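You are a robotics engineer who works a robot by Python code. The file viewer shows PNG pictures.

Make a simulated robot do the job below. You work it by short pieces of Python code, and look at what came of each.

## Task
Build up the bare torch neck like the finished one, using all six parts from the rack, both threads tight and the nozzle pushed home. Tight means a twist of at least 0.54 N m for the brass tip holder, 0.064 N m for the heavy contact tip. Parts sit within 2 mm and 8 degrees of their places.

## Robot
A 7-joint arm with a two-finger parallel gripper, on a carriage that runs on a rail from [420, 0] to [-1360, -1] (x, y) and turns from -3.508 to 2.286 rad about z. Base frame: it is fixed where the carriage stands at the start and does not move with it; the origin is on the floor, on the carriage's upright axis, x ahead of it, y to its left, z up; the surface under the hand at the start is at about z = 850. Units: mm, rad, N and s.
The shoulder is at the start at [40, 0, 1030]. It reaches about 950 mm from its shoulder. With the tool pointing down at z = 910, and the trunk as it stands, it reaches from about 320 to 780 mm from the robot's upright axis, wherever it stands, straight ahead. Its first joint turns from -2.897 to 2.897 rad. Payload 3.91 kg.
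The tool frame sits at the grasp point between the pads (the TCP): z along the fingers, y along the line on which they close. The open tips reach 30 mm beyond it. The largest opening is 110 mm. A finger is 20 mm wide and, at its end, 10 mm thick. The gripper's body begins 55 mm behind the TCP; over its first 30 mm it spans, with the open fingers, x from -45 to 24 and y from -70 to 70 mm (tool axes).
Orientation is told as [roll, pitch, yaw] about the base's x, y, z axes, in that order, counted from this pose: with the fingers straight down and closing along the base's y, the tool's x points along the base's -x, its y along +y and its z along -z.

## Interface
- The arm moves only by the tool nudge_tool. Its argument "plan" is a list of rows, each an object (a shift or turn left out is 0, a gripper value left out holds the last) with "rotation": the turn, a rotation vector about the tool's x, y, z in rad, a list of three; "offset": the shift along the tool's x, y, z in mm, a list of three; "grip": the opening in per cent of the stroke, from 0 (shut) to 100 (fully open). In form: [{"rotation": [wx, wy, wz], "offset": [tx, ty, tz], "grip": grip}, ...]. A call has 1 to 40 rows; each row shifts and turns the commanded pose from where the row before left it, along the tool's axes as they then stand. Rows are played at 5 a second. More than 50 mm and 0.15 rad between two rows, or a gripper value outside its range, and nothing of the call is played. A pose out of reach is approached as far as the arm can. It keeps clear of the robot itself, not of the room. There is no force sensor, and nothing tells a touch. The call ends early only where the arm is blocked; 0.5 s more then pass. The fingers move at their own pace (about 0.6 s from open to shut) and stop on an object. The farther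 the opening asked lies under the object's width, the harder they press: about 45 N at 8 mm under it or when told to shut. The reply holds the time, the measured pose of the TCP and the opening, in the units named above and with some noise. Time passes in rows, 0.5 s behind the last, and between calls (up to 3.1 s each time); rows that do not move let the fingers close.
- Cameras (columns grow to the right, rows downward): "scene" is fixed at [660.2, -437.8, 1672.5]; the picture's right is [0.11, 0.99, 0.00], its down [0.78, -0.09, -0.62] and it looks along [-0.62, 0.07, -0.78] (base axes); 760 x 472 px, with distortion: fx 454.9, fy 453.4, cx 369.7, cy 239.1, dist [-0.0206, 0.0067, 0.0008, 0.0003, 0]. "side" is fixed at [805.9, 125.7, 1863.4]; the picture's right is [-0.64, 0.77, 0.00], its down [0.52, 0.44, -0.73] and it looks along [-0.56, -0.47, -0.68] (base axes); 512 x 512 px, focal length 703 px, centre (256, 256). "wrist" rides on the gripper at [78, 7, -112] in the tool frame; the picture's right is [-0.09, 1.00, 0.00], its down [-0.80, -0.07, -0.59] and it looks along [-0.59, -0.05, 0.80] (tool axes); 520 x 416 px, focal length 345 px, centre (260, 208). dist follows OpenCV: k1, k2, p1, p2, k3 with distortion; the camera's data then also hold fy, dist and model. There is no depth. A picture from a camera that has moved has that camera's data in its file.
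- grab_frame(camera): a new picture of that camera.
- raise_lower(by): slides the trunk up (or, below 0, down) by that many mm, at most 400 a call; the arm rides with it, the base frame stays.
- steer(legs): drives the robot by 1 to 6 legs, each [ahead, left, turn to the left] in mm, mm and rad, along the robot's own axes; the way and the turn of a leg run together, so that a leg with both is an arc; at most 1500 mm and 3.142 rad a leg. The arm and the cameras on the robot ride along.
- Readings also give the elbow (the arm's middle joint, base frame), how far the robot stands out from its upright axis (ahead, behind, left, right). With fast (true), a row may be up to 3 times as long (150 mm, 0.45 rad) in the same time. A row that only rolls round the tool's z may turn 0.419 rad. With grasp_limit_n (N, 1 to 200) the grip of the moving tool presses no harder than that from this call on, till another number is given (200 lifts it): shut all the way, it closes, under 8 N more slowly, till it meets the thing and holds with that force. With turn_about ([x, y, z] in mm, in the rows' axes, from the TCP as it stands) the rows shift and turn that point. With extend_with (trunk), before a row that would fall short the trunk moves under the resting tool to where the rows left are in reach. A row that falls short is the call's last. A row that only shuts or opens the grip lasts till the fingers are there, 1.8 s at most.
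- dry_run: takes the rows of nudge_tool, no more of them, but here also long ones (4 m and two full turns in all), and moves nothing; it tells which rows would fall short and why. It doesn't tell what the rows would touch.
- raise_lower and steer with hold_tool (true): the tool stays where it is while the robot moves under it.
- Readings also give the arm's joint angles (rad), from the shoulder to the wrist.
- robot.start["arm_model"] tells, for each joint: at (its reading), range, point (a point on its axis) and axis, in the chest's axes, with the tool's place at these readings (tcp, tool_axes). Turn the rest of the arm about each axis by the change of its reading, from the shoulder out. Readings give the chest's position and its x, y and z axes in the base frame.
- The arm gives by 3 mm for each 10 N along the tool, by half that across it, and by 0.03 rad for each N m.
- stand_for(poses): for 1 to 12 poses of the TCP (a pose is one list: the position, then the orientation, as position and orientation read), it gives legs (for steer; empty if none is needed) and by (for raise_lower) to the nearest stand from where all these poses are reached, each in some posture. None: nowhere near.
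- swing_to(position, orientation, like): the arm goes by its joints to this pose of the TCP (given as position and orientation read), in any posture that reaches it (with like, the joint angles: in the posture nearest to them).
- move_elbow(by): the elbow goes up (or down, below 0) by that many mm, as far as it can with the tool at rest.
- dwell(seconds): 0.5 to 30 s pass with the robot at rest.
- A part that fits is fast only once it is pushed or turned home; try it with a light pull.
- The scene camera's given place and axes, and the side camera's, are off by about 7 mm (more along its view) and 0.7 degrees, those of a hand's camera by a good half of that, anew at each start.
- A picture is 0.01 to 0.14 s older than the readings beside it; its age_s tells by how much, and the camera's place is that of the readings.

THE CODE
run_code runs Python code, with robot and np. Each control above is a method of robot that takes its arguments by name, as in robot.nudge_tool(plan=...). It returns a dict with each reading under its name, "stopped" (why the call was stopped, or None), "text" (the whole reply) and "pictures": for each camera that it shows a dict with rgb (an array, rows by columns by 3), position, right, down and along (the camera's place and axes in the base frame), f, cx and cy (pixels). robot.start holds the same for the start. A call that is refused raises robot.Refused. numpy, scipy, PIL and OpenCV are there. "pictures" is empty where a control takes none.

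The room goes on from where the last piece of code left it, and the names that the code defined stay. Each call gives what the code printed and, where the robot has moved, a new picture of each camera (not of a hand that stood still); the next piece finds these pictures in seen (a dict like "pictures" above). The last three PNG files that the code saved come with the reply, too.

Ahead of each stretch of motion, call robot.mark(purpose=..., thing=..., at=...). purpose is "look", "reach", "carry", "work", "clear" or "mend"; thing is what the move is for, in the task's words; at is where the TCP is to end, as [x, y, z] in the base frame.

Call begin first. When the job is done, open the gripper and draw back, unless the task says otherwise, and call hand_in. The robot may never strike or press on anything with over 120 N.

Request:
begin()

```text
The code runs in /workdir/runs/start0.
t: 0.0
position: [-110.6, -482.8, 1246.7]
orientation: [0.0, 0.0, 0.0]
width: 110.0
joint angles: [1.822, 0.305, -0.075, 1.173, 0.023, 1.663, -1.892]
elbow: [1.0, -145.6, 1381.8]
trunk travel left (down, up): [-475.0, 115.0]
robot x, y, heading: [1.2, 4.1, 0.001]
stands out: [630.0, 1570.0, 220.0, 552.0]
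chest position: [-0.2, -0.0, 1029.7]
chest axes: [[1.0, 0.0, 0.0], [0.0, 1.0, 0.0], [0.0, 0.0, 1.0]]
at 0 s; pictures: scene, wrist, side
```

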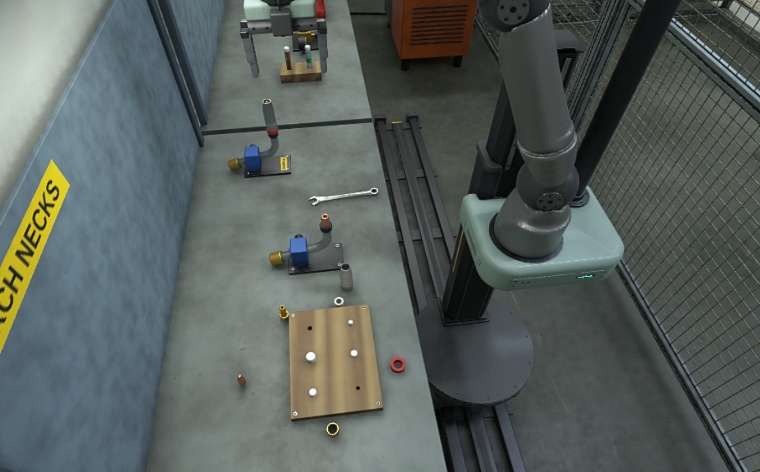

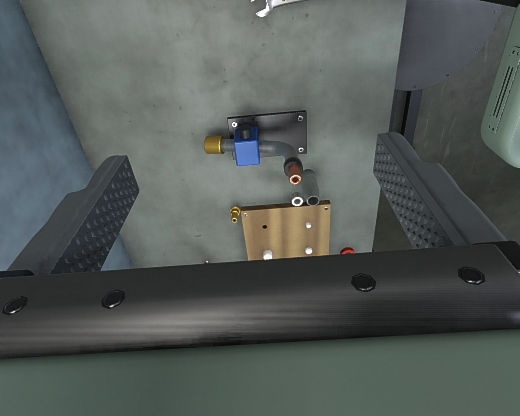

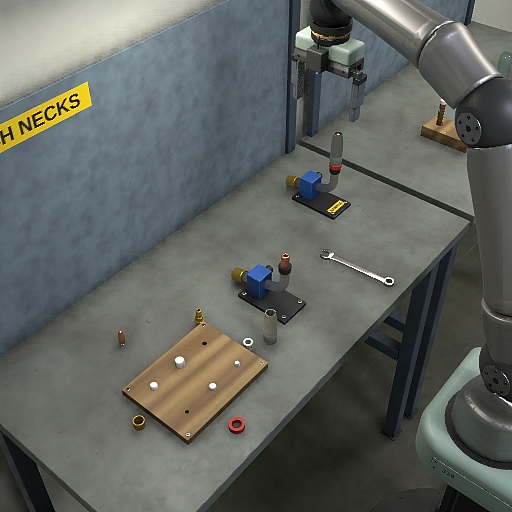

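```python
import numpy as np, cv2, os
from PIL import Image
print(os.getcwd())
print(robot.start.keys())
for k,v in robot.start.items():
    if k not in ('pictures',): print(k, v)
P=robot.start['pictures']
for c in P:
    print(c, {k:(v if k!='rgb' else v.shape) for k,v in P[c].items()})
def crop(p,box,s,name):
    im=Image.fromarray(np.asarray(p['rgb']).astype(np.uint8)).crop(box)
    im=im.resize((int(im.width*s),int(im.height*s)),Image.LANCZOS); im.save(name)
crop(P['scene'],(210,190,430,450),4.5,'a.png')
crop(P['side'],(100,230,320,450),5,'b.png')
crop(P['side'],(270,100,490,230),5,'c.png')
```

```text
/workdir/runs/start0
dict_keys(['stopped', 'text', 't', 'position', 'orientation', 'width', 'joint angles', 'elbow', 'trunk travel left (down, up)', 'robot x, y, heading', 'stands out', 'chest position', 'chest axes', 'pictures', 'arm_model'])
stopped None
text t: 0.0
position: [-110.6, -482.8, 1246.7]
orientation: [0.0, 0.0, 0.0]
width: 110.0
joint angles: [1.822, 0.305, -0.075, 1.173, 0.023, 1.663, -1.892]
elbow: [1.0, -145.6, 1381.8]
trunk travel left (down, up): [-475.0, 115.0]
robot x, y, heading: [1.2, 4.1, 0.001]
stands out: [630.0, 1570.0, 220.0, 552.0]
chest position: [-0.2, -0.0, 1029.7]
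chest axes: [[1.0, 0.0, 0.0], [0.0, 1.0, 0.0], [0.0, 0.0, 1.0]]
t 0.0
position [-110.6, -482.8, 1246.7]
orientation [0.0, 0.0, 0.0]
width 110.0
joint angles [1.822, 0.305, -0.075, 1.173, 0.023, 1.663, -1.892]
elbow [1.0, -145.6, 1381.8]
trunk travel left (down, up) [-475.0, 115.0]
robot x, y, heading [1.2, 4.1, 0.001]
stands out [630.0, 1570.0, 220.0, 552.0]
chest position [-0.2, -0.0, 1029.7]
chest axes [[1.0, 0.0, 0.0], [0.0, 1.0, 0.0], [0.0, 0.0, 1.0]]
arm_model {'at': [1.82282, 0.30561, -0.07435, 1.17356, 0.02234, 1.66312, -1.89211], 'range': [[-2.86234, 2.86234], [-1.46608, 2.05949], [-2.56563, 2.56563], [0.03491, 2.56563], [-2.86234, 2.86234], [-2.00713, 2.00713], [-3.00197, 3.00197]], 'point': [[40.0, 0.0, -160.0], [40.0, 0.0, 0.0], [31.4, -33.2, 108.7], [-0.2, -144.8, 351.0], [-34.5, -250.6, 399.3], [-111.4, -482.0, 421.9], [-111.4, -482.0, 351.9]], 'axis': [[0.0, 0.0, -1.0], [0.9684, -0.2494, 0.0], [-0.0751, -0.2914, 0.9537], [0.948, -0.3174, -0.0224], [-0.3142, -0.9449, 0.0922], [0.9489, -0.3155, -0.0001], [-0.0001, -0.0001, -1.0]], 'slides': [False, False, False, False, False, False, False], 'tcp': [-111.4, -482.0, 216.9], 'tool_axes': [[-1.0, -0.0003, 0.0001], [-0.0003, 1.0, -0.0001], [-0.0001, -0.0001, -1.0]]}
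scene {'position': array([ 660.2, -437.8, 1672.5]), 'right': array([0.114 , 0.9935, 0.    ]), 'down': array([ 0.779 , -0.0894, -0.6206]), 'along': array([-0.6165,  0.0708, -0.7842]), 'f': 454.9, 'cx': 369.7, 'cy': 239.1, 'fy': 453.4, 'dist': array([-0.0206,  0.0067,  0.0008,  0.0003,  0.    ]), 'model': 'radial', 'age_s': 0.087, 'rgb': (472, 760, 3)}
wrist {'position': array([-189.6, -473.7, 1358.8]), 'right': array([ 0.0866,  0.9962, -0.0015]), 'down': array([ 0.8012, -0.0688,  0.5945]), 'along': array([ 0.5922, -0.0527, -0.8041]), 'f': 345.3, 'cx': 260.0, 'cy': 208.0, 'age_s': 0.046, 'rgb': (416, 520, 3)}
side {'position': array([ 805.9,  125.7, 1863.4]), 'right': array([-0.6404,  0.768 ,  0.    ]), 'down': array([ 0.5224,  0.4356, -0.733 ]), 'along': array([-0.563 , -0.4695, -0.6802]), 'f': 703.4, 'cx': 256.0, 'cy': 256.0, 'age_s': 0.1, 'rgb': (512, 512, 3)}
at 0 s; pictures: a.png, b.png, c.png
```

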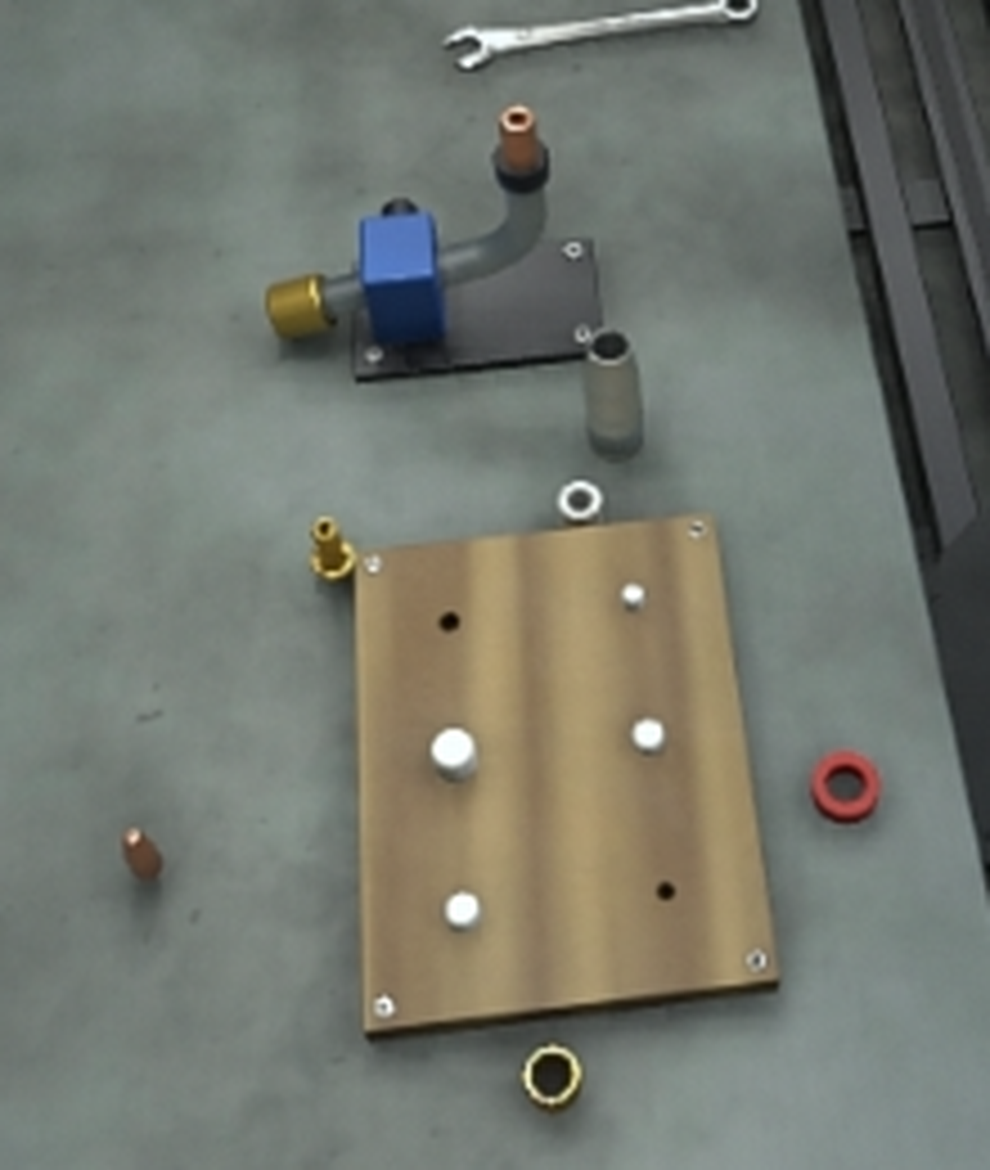

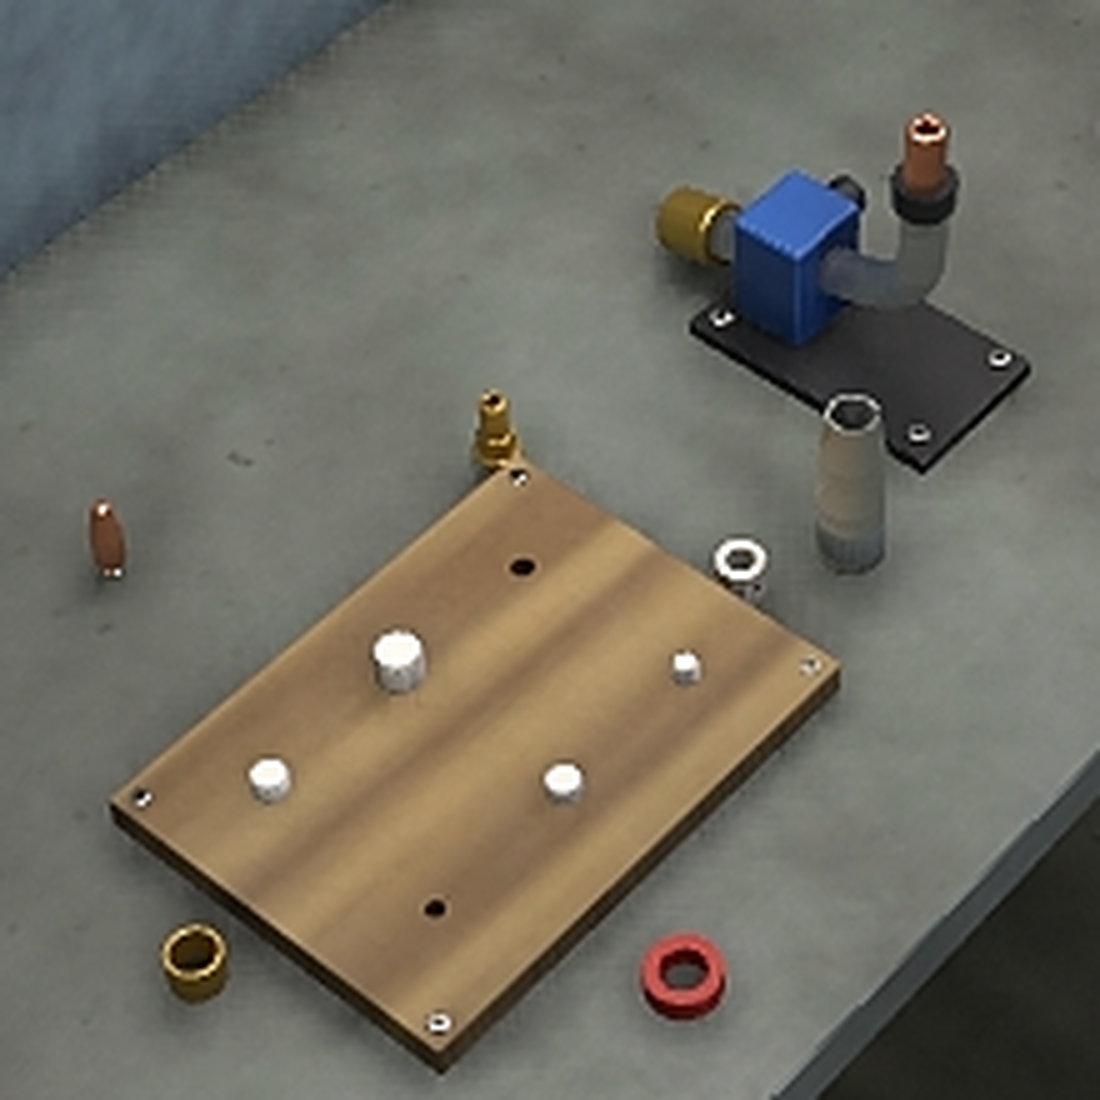

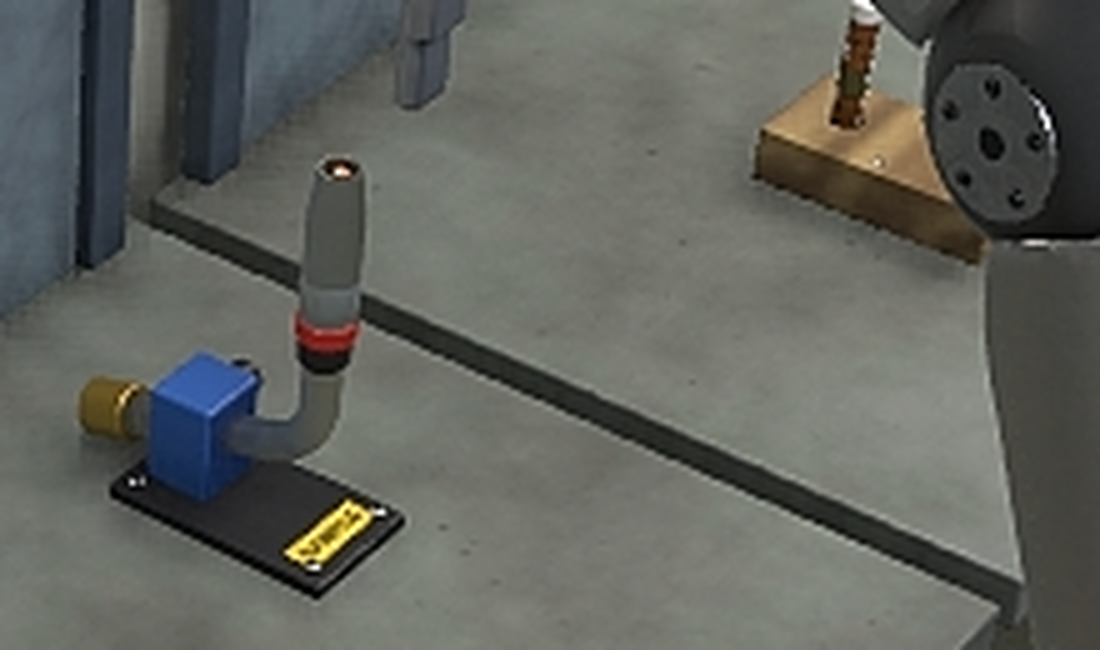

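```python
from scipy.spatial.transform import Rotation as Rot
from scipy.optimize import least_squares
def grab(cam,n=6):
    ps=[]
    for i in range(n):
        r=robot.grab_frame(camera=cam)
        ps.append(r['pictures'][cam])
    p=dict(ps[0]); p['rgb']=np.mean([np.asarray(q['rgb'],float) for q in ps],axis=0)
    for k in ('position','right','down','along'):
        p[k]=np.mean([q[k] for q in ps],axis=0)
    p['last']=r
    return p
r=robot.grab_frame(camera='wrist'); print(r.keys()); print(r['text'])
S0=grab('scene',8); D0=grab('side',8); W0=grab('wrist',8)
def crop(p,box,s,name,grid=0,gamma=1.0):
    a=np.clip(np.asarray(p['rgb'],float),0,255)
    a=255*(a/255)**gamma
    x0,y0,x1,y1=box
    M=np.array([[s,0,-(x0-0.5)*s-0.5],[0,s,-(y0-0.5)*s-0.5]],float)
    im=cv2.warpAffine(a.astype(np.float32),M,(int((x1-x0)*s),int((y1-y0)*s)),flags=cv2.INTER_CUBIC)
    im=np.clip(im,0,255).astype(np.uint8).copy()
    if grid:
        for x in range((x0//grid+1)*grid,x1,grid):
            X=int(round((x-x0+0.5)*s-0.5)); cv2.line(im,(X,0),(X,8),(255,255,0),1); cv2.putText(im,str(x),(X-12,20),cv2.FONT_HERSHEY_SIMPLEX,0.4,(255,255,0),1)
        for y in range((y0//grid+1)*grid,y1,grid):
            Y=int(round((y-y0+0.5)*s-0.5)); cv2.line(im,(0,Y),(8,Y),(255,255,0),1); cv2.putText(im,str(y),(10,Y+4),cv2.FONT_HERSHEY_SIMPLEX,0.4,(255,255,0),1)
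    if name: Image.fromarray(im).save(name)
    return im
crop(W0,(190,100,370,270),6,'a.png',10)
crop(S0,(220,90,390,220),6,'b.png',10)
crop(D0,(180,240,310,360),8,'c.png',10)
```

```text
dict_keys(['stopped', 'text', 'taken', 'pictures'])
taken
at 0 s; pictures: a.png, b.png, c.png
```

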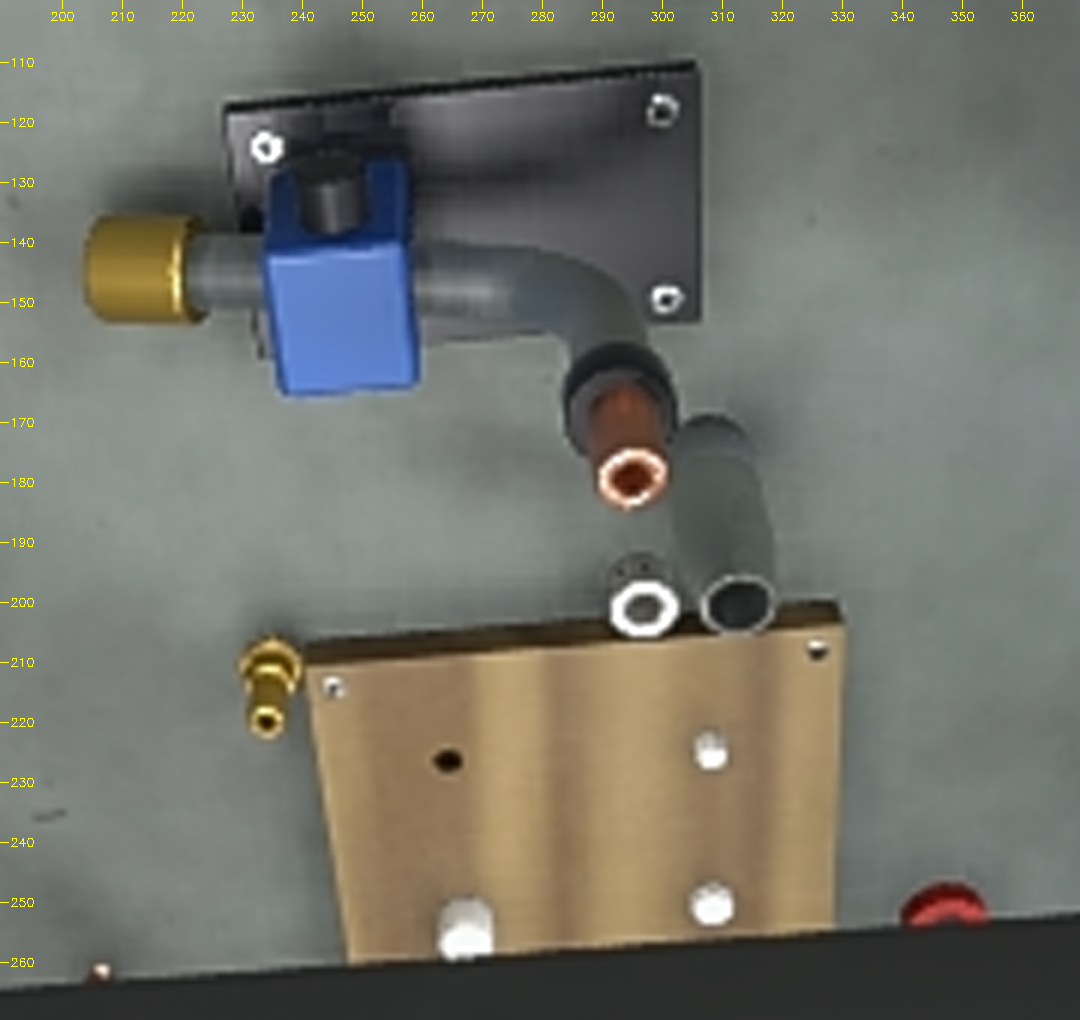

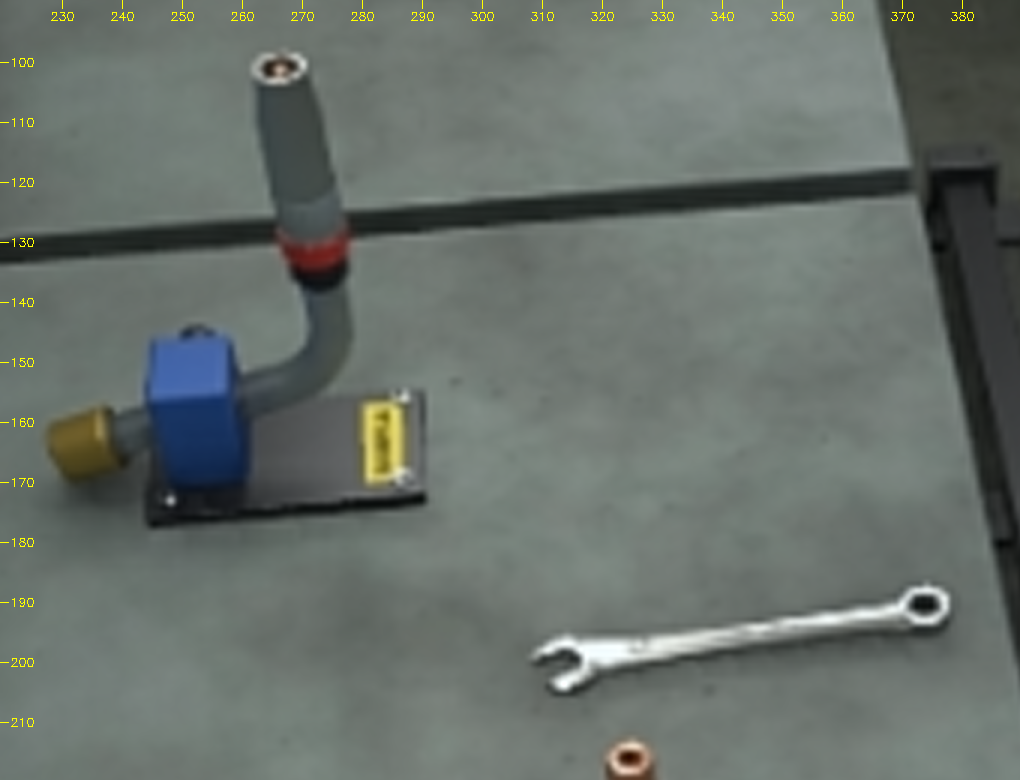

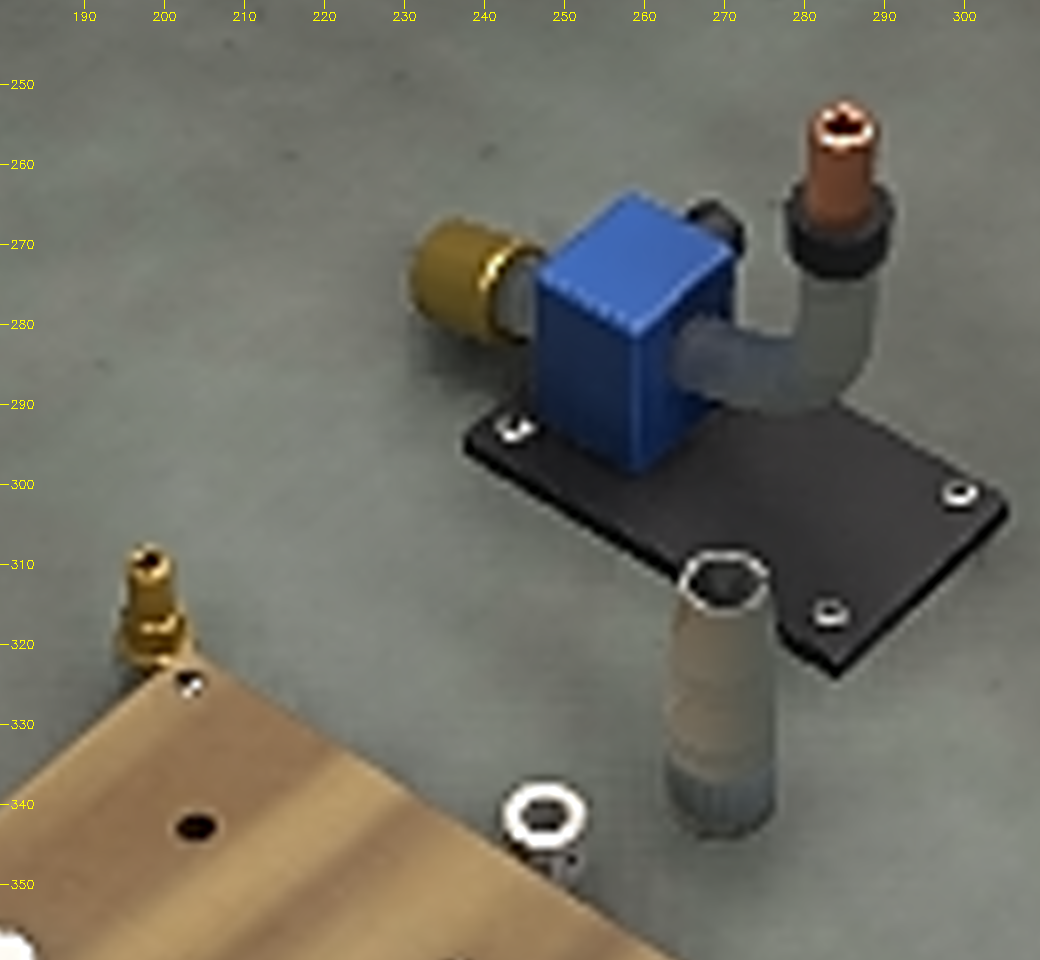

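```python
crop(S0,(260,205,380,335),8,'a.png',10)
crop(S0,(230,330,415,445),6,'b.png',10)
crop(D0,(110,320,275,445),7,'c.png',10)
```

```text
at 0 s; pictures: a.png, b.png, c.png
```

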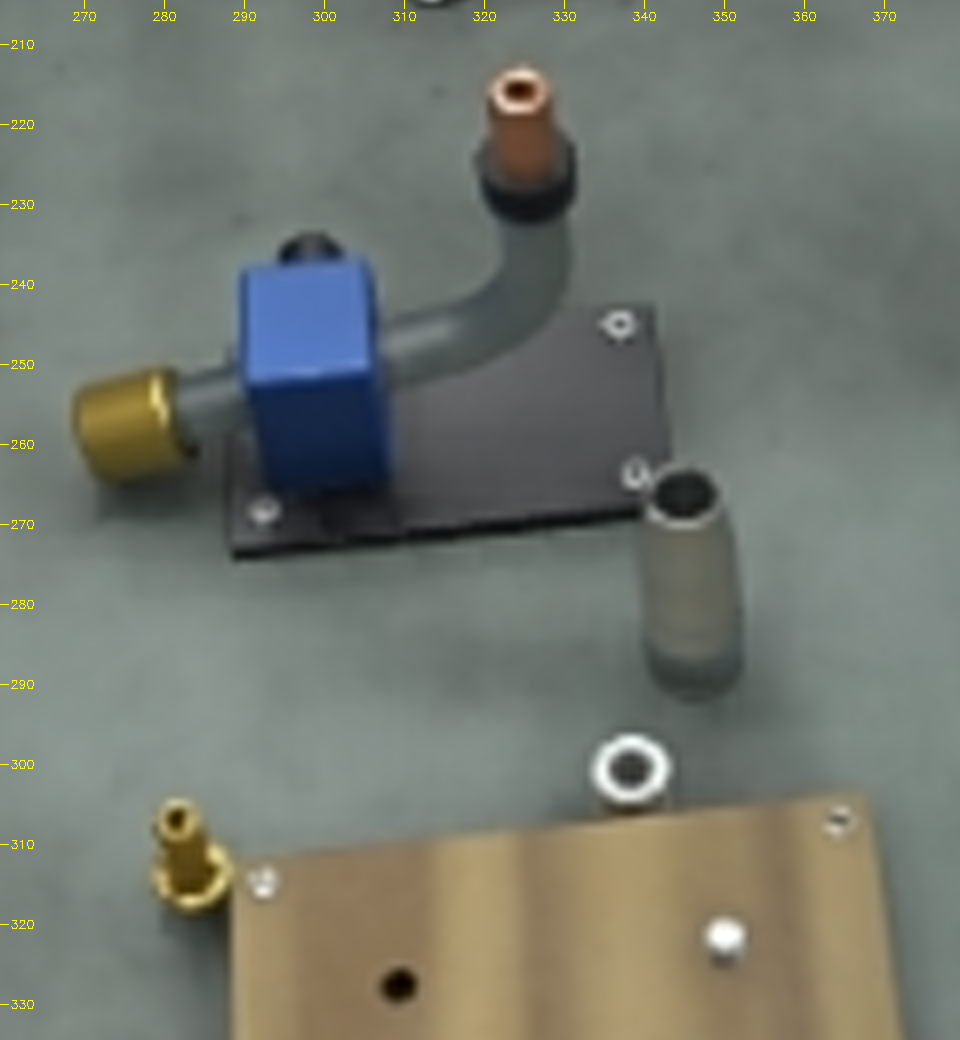

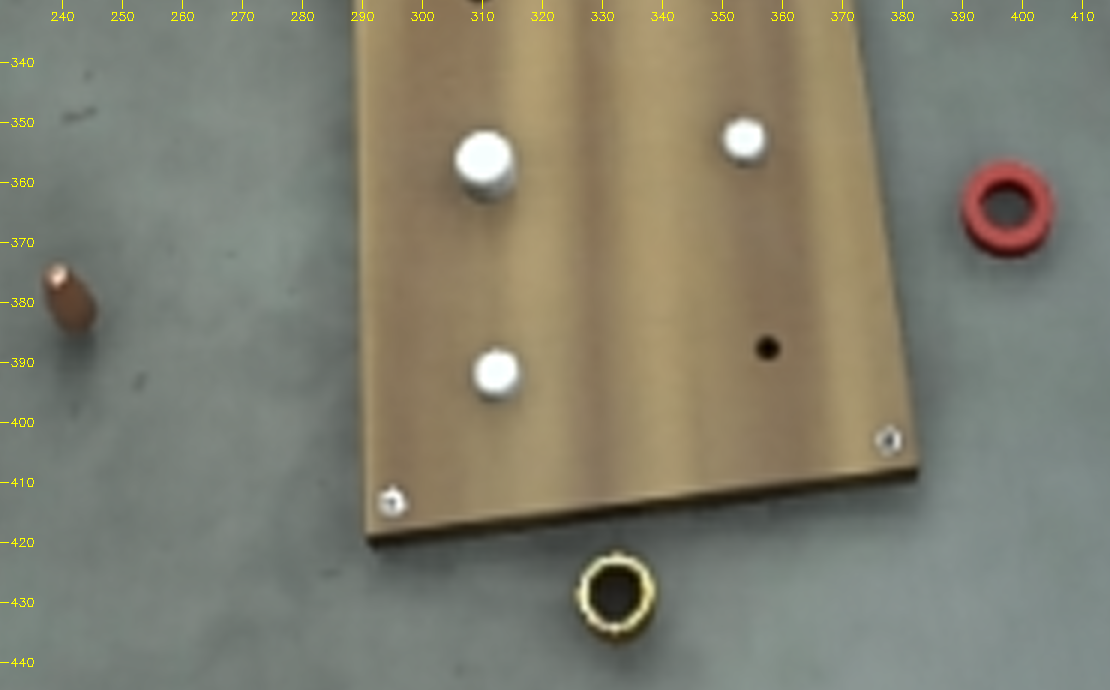

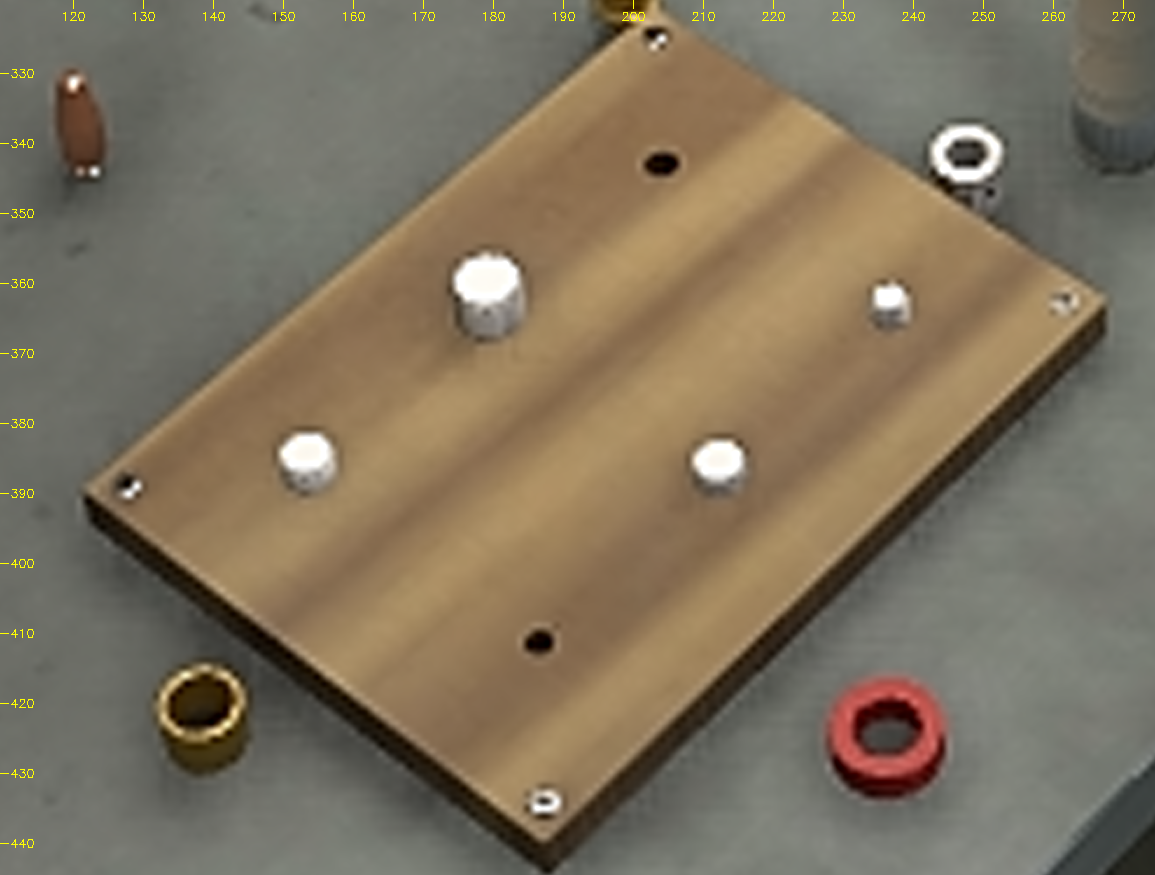

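```python
def px(box,s,X,Y): return np.array([box[0]-0.5+(X+0.5)/s, box[1]-0.5+(Y+0.5)/s])
def camR(p): 
    R=np.array([p['right'],p['down'],p['along']]).T
    U,_,Vt=np.linalg.svd(R); return U@Vt
def mkcam(p,d=None):
    R=camR(p); t=np.array(p['position'],float)
    if d is not None:
        t=t+R@d[:3]; R=R@Rot.from_rotvec(d[3:6]).as_matrix()
    return dict(R=R,t=t,f=p['f'],fy=p.get('fy',p['f']),cx=p['cx'],cy=p['cy'],dist=p.get('dist',None))
OFF=-0.5
def proj(c,X):
    X=np.atleast_2d(X); q=(X-c['t'])@c['R']; x=q[:,0]/q[:,2]; y=q[:,1]/q[:,2]
    if c['dist'] is not None:
        k1,k2,p1,p2,k3=c['dist']; r2=x*x+y*y; k=1+k1*r2+k2*r2**2+k3*r2**3
        x,y=x*k+2*p1*x*y+p2*(r2+2*x*x), y*k+p1*(r2+2*y*y)+2*p2*x*y
    return np.stack([c['f']*x+c['cx']+OFF,c['fy']*y+c['cy']+OFF],1).squeeze()
def ray(c,uv):
    x=(uv[0]-OFF-c['cx'])/c['f']; y=(uv[1]-OFF-c['cy'])/c['fy']
    if c['dist'] is not None:
        x,y=cv2.undistortPoints(np.array([[[x,y]]],float),np.eye(3),np.array(c['dist']))[0,0]
    d=c['R']@np.array([x,y,1.]); return d/np.linalg.norm(d)
def onz(c,uv,z):
    d=ray(c,uv); return c['t']+d*(z-c['t'][2])/d[2]
obsS={};obsD={};obsW={}
for k,v in dict(neck=(519,90),pFR=(619,323),pNR=(636,473),pNL=(263,511),noz=(685,494),dif=(631,768),hol=(177,820),rA=(263,882),rB=(838,820),h1=(398,985),pegS=(725,935)).items(): obsS[k]=px((260,205),8,*v)
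for k,v in dict(pegB=(484,156),pegM=(744,137),peg4=(496,371),h2=(767,348),rC=(392,501),rD=(889,440),slv=(616,592),red=(1007,205),tip=(58,274)).items(): obsS[k]=px((230,330),6,*v)
obsS['samp']=px((220,90),6,279,68); obsS['wring']=px((220,90),6,925,604)
for k,v in dict(neck=(843,124),pFR=(959,492),pNR=(829,612),pNL=(515,428),noz=(723,580),dif=(545,815),hol=(149,561),rA=(188,683),h1=(196,827)).items(): obsD[k]=px((180,240),8,*v)
for k,v in dict(pegB=(487,275),pegS=(888,296),pegM=(718,459),peg4=(306,452),h2=(539,641),rC=(128,486),rD=(544,801),rB=(1063,301),slv=(202,702),red=(886,725),tip=(73,82)).items(): obsD[k]=px((110,320),7,*v)
obsD['samp']=px((270,100),5,340,169)
for k,v in dict(neck=(632,477),pFR=(661,109),pNR=(666,298),noz=(737,604),dif=(644,608),hol=(266,721),rA=(333,687),rB=(817,651),h1=(448,761),pegS=(711,753),pegM=(712,907),pegB=(466,940),tip=(101,972)).items(): obsW[k]=px((190,100),6,*v)
names=[k for k in obsS if k in obsD]
def BA0():
    X0=np.array([onz(mkcam(S0),obsS[k],880) for k in names])
    def res(x):
        cs=[mkcam(S0,x[0:6]),mkcam(D0,x[6:12]),mkcam(W0,x[12:18])]; X=x[18:].reshape(-1,3); r=[]
        for c,o in zip(cs,(obsS,obsD,obsW)):
            for i,k in enumerate(names):
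                if k in o: r+=list((proj(c,X[i])-o[k])/0.3)
        for j,s in enumerate((1,1,0.55)):
            r+=list(x[6*j:6*j+3]/(np.array([4,4,7])*s)); r+=list(x[6*j+3:6*j+6]/(0.007*s))
        # level things
        z=lambda k:X[names.index(k),2]
        r+=[(z('rA')-z(k))/0.3 for k in ('rB','rC','rD')]+[(z('pFR')-z(k))/0.3 for k in ('pNR','pNL')]+[(z('h1')-z('h2'))/0.3]
        return np.array(r)
    s=least_squares(res,np.r_[np.zeros(18),X0.ravel()],x_scale='jac')
    return s
s=BA0(); print(s.cost, np.round(s.x[:18].reshape(3,6),4))
PT={k:s.x[18+3*i:21+3*i] for i,k in enumerate(names)}
for k in PT: print(k,np.round(PT[k],1))
cS=mkcam(S0,s.x[:6]); cD=mkcam(D0,s.x[6:12]); cW=mkcam(W0,s.x[12:18])
print(W0['position'],robot.start['pictures']['wrist']['position'])
```

```text
124.00884662833393 [[ 3.93700e+00 -1.47890e+00  1.23575e+01  6.00000e-04  3.20000e-03
   2.40000e-03]
 [-7.48510e+00  7.84800e-01 -3.78210e+00  7.00000e-04 -3.40000e-03
   7.00000e-04]
 [ 7.82000e-02 -3.10200e-01 -2.98600e+00 -3.90000e-03  6.00000e-04
  -5.50000e-03]]
neck [  47.9 -449.6  982.4]
pFR [  20.7 -430.8  850.1]
pNR [  74.  -430.2  850.3]
pNL [  74.6 -530.8  850.1]
noz [ 130.  -418.4  917.9]
dif [ 171.8 -438.1  858.8]
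hol [ 186.9 -550.3  881.5]
rA [ 193.9 -532.2  857.8]
rB [ 192.7 -386.9  857.8]
h1 [ 226.  -499.6  858.1]
pegS [ 224.9 -419.   864.6]
pegB [ 290.7 -498.8  872.9]
pegM [ 290.6 -418.4  864.5]
peg4 [ 355.2 -498.5  864.4]
h2 [ 355.4 -418.1  858.1]
rC [ 387.6 -530.1  857.7]
rD [ 386.8 -385.7  857.8]
slv [ 420.4 -467.9  858.7]
red [ 317.5 -339.4  854.2]
tip [ 309.8 -629.6  863.7]
samp [-273.1 -563.  1039.3]
[-189.6 -473.7 1358.8] [-189.6 -473.7 1358.8]
at 0 s; pictures: none, as the robot has not moved
```

```python
np.set_printoptions(suppress=True,precision=2,linewidth=160)
for k in names:
    print(k,[np.round(proj(c,PT[k])-o[k],2) for c,o in ((cS,obsS),(cD,obsD),(cW,obsW)) if k in o])
print(s.fun[-24:])
```

```text
neck [array([0.3 , 0.07]), array([0.6 , 0.09]), array([-0.53,  0.23])]
pFR [array([-0.12, -0.22]), array([ 0.3 , -0.03]), array([-0.09,  0.29])]
pNR [array([-0.17,  0.07]), array([0.15, 0.39]), array([-0.13, -0.15])]
pNL [array([0.21, 0.03]), array([-0.13, -0.2 ])]
noz [array([-0.  ,  0.12]), array([ 0.32, -0.01]), array([-0.19,  0.12])]
dif [array([0.04, 0.03]), array([-0.16, -0.09]), array([ 0.12, -0.09])]
hol [array([-0.31, -0.01]), array([-0.85, -0.48]), array([ 1.05, -0.54])]
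rA [array([-0.14,  0.35]), array([-0.64, -0.68]), array([ 0.9 , -0.53])]
rB [array([0.3 , 0.14]), array([ 0.14, -0.09]), array([-0.31, -0.01])]
h1 [array([-0.04,  0.1 ]), array([-0.63, -0.39]), array([ 0.69, -0.44])]
pegS [array([-0.05, -0.05]), array([0.02, 0.06]), array([-0.01,  0.03])]
pegB [array([-0.08, -0.14]), array([-0.5 , -0.11]), array([ 0.5 , -0.28])]
pegM [array([0.13, 0.11]), array([-0.13, -0.18]), array([ 0.08, -0.12])]
peg4 [array([ 0.  , -0.08]), array([-0.06,  0.06])]
h2 [array([ 0.04, -0.05]), array([-0.06,  0.01])]
rC [array([0.29, 0.01]), array([-0.22, -0.28])]
rD [array([-0.13, -0.  ]), array([0.08, 0.11])]
slv [array([ 0.02, -0.22]), array([-0.17,  0.14])]
red [array([ 0.  , -0.11]), array([-0.07,  0.07])]
tip [array([-0.25, -0.08]), array([1.98, 1.57]), array([-1.96,  1.46])]
samp [array([-0.01, -0.03]), array([-0.01,  0.03])]
[ 0.98 -0.37  1.77  0.09  0.46  0.35 -1.87  0.2  -0.54  0.1  -0.49  0.1   0.04 -0.14 -0.78 -1.01  0.16 -1.43 -0.1   0.3  -0.14 -0.66  0.17  0.04]
at 0 s; pictures: none, as the robot has not moved
```

```python
del obsW['tip']
s=BA0(); print(s.cost); print(np.round(s.x[:18].reshape(3,6)*[1,1,1,1000,1000,1000],2))
PT={k:s.x[18+3*i:21+3*i] for i,k in enumerate(names)}
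cS=mkcam(S0,s.x[:6]); cD=mkcam(D0,s.x[6:12]); cW=mkcam(W0,s.x[12:18])
for k in names:
    print(k,np.round(PT[k],1),[np.round(proj(c,PT[k])-o[k],2) for c,o in ((cS,obsS),(cD,obsD),(cW,obsW)) if k in o])
crop(D0,(320,120,355,200),14,'a.png',10)
crop(D0,(110,320,135,355),24,'b.png',5)
crop(D0,(185,300,215,335),24,'c.png',5)
```

```text
11.4032663023572
[[ 1.41 -2.44 10.26  6.67  4.84  6.15]
 [ 0.13 -0.16 -9.12  5.49 -6.92  6.4 ]
 [-0.93  0.44  2.19 -0.26  2.3   1.59]]
neck [  43.7 -450.2  988.5] [array([ 0.22, -0.08]), array([0.11, 0.08]), array([-0.22,  0.06])]
pFR [  17.7 -430.9  857.6] [array([-0.03,  0.  ]), array([ 0.04, -0.05]), array([0.02, 0.04])]
pNR [  70.4 -430.6  857.7] [array([-0.11,  0.03]), array([0.04, 0.15]), array([-0.01, -0.07])]
pNL [  70.7 -531.2  857.5] [array([0.19, 0.02]), array([-0.12, -0.18])]
noz [ 125.4 -419.4  923. ] [array([-0.16,  0.07]), array([ 0.07, -0.01]), array([0.08, 0.01])]
dif [ 167.  -439.1  863.9] [array([0.01, 0.02]), array([-0.03, -0.03]), array([ 0.03, -0.02])]
hol [ 181.5 -550.8  886.4] [array([-0.02, -0.16]), array([-0.21,  0.06]), array([ 0.11, -0.07])]
rA [ 188.7 -532.8  862.7] [array([0.07, 0.27]), array([-0.04, -0.23]), array([ 0.08, -0.16])]
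rB [ 188.2 -388.2  862.7] [array([0.14, 0.17]), array([ 0.05, -0.19]), array([-0.05,  0.  ])]
h1 [ 220.7 -500.6  862.6] [array([0.03, 0.01]), array([-0.13, -0.07]), array([ 0.09, -0.08])]
pegS [ 219.9 -420.4  868.8] [array([-0.19, -0.06]), array([0.14, 0.14]), array([-0.01,  0.1 ])]
pegB [ 285.1 -500.4  876.3] [array([-0.13, -0.26]), array([0.06, 0.33]), array([-0.11,  0.14])]
pegM [ 285.3 -420.1  867.8] [array([-0.07,  0.08]), array([ 0.1 , -0.02]), array([0.01, 0.03])]
peg4 [ 351.1 -500.   870.5] [array([ 0.  , -0.05]), array([-0.04,  0.04])]
h2 [ 351.  -419.8  862.6] [array([ 0.01, -0.02]), array([-0.02,  0.01])]
rC [ 383.  -532.1  862.7] [array([0.08, 0.09]), array([ 0.  , -0.14])]
rD [ 382.8 -387.3  862.7] [array([-0.01,  0.04]), array([ 0.03, -0.02])]
slv [ 416.2 -469.7  863.9] [array([ 0.01, -0.12]), array([-0.1 ,  0.08])]
red [ 313.1 -340.8  857.9] [array([ 0.  , -0.08]), array([-0.05,  0.05])]
tip [ 312.1 -626.5  884.8] [array([-0.  ,  0.09]), array([ 0.07, -0.07])]
samp [-279.2 -562.5 1046. ] [array([-0.02, -0.07]), array([-0.01,  0.06])]
at 0 s; pictures: a.png, b.png, c.png
```

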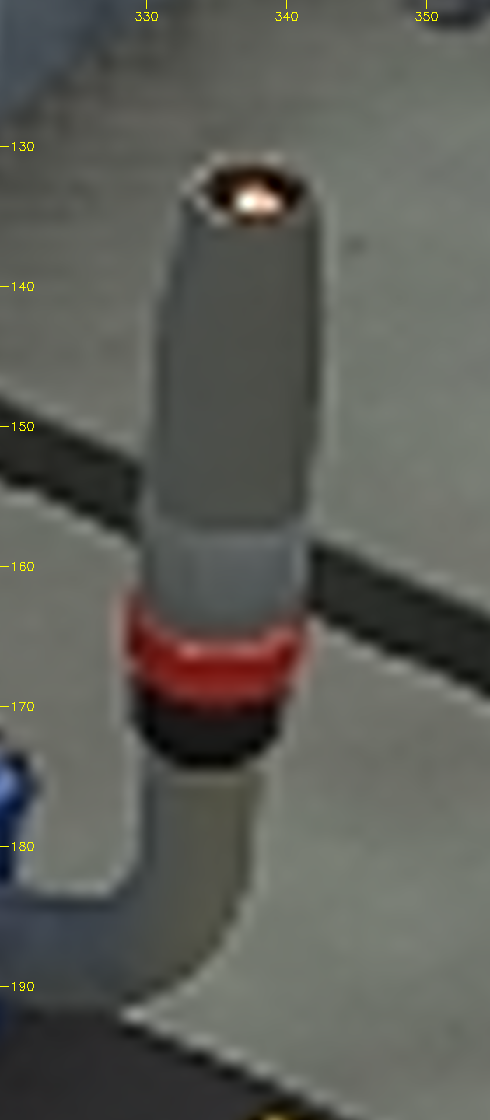

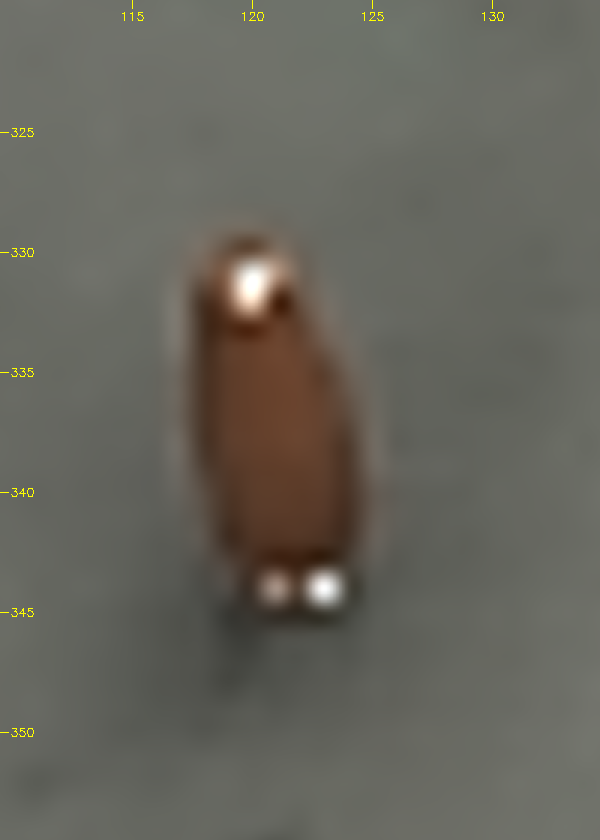

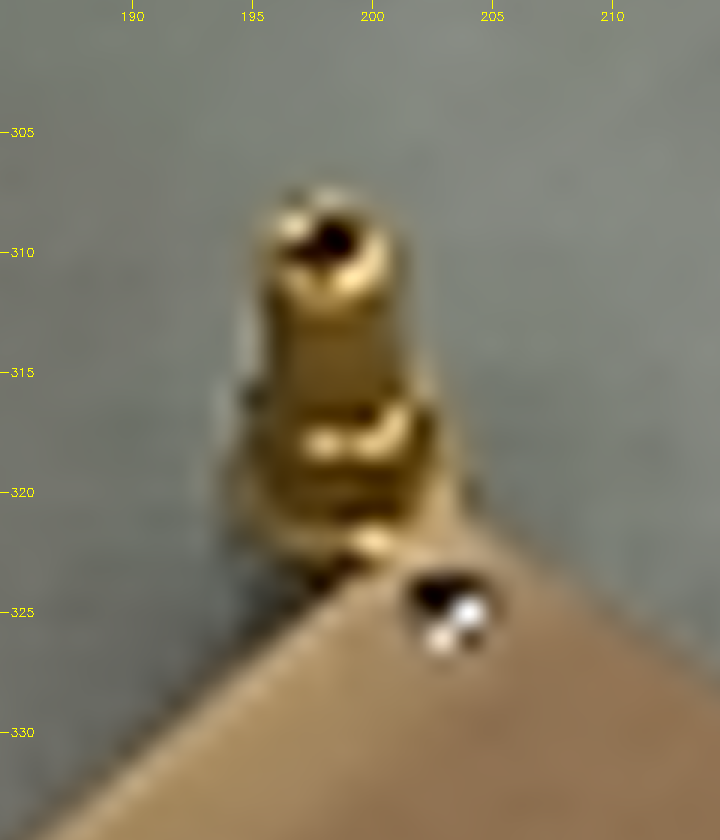

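```python
crop(D0,(280,0,390,130),8,'a.png',10)
crop(S0,(230,0,345,90),9,'b.png',10)
crop(W0,(0,0,520,416),2,'c.png',50,gamma=0.7)
for uv in [(310,198),(312,204),(374,190)]: print(onz(cS,uv,853))
```

```text
[-141.17 -485.5   853.  ]
[-120.19 -481.46  853.  ]
[-149.42 -325.    853.  ]
at 0 s; pictures: a.png, b.png, c.png
```

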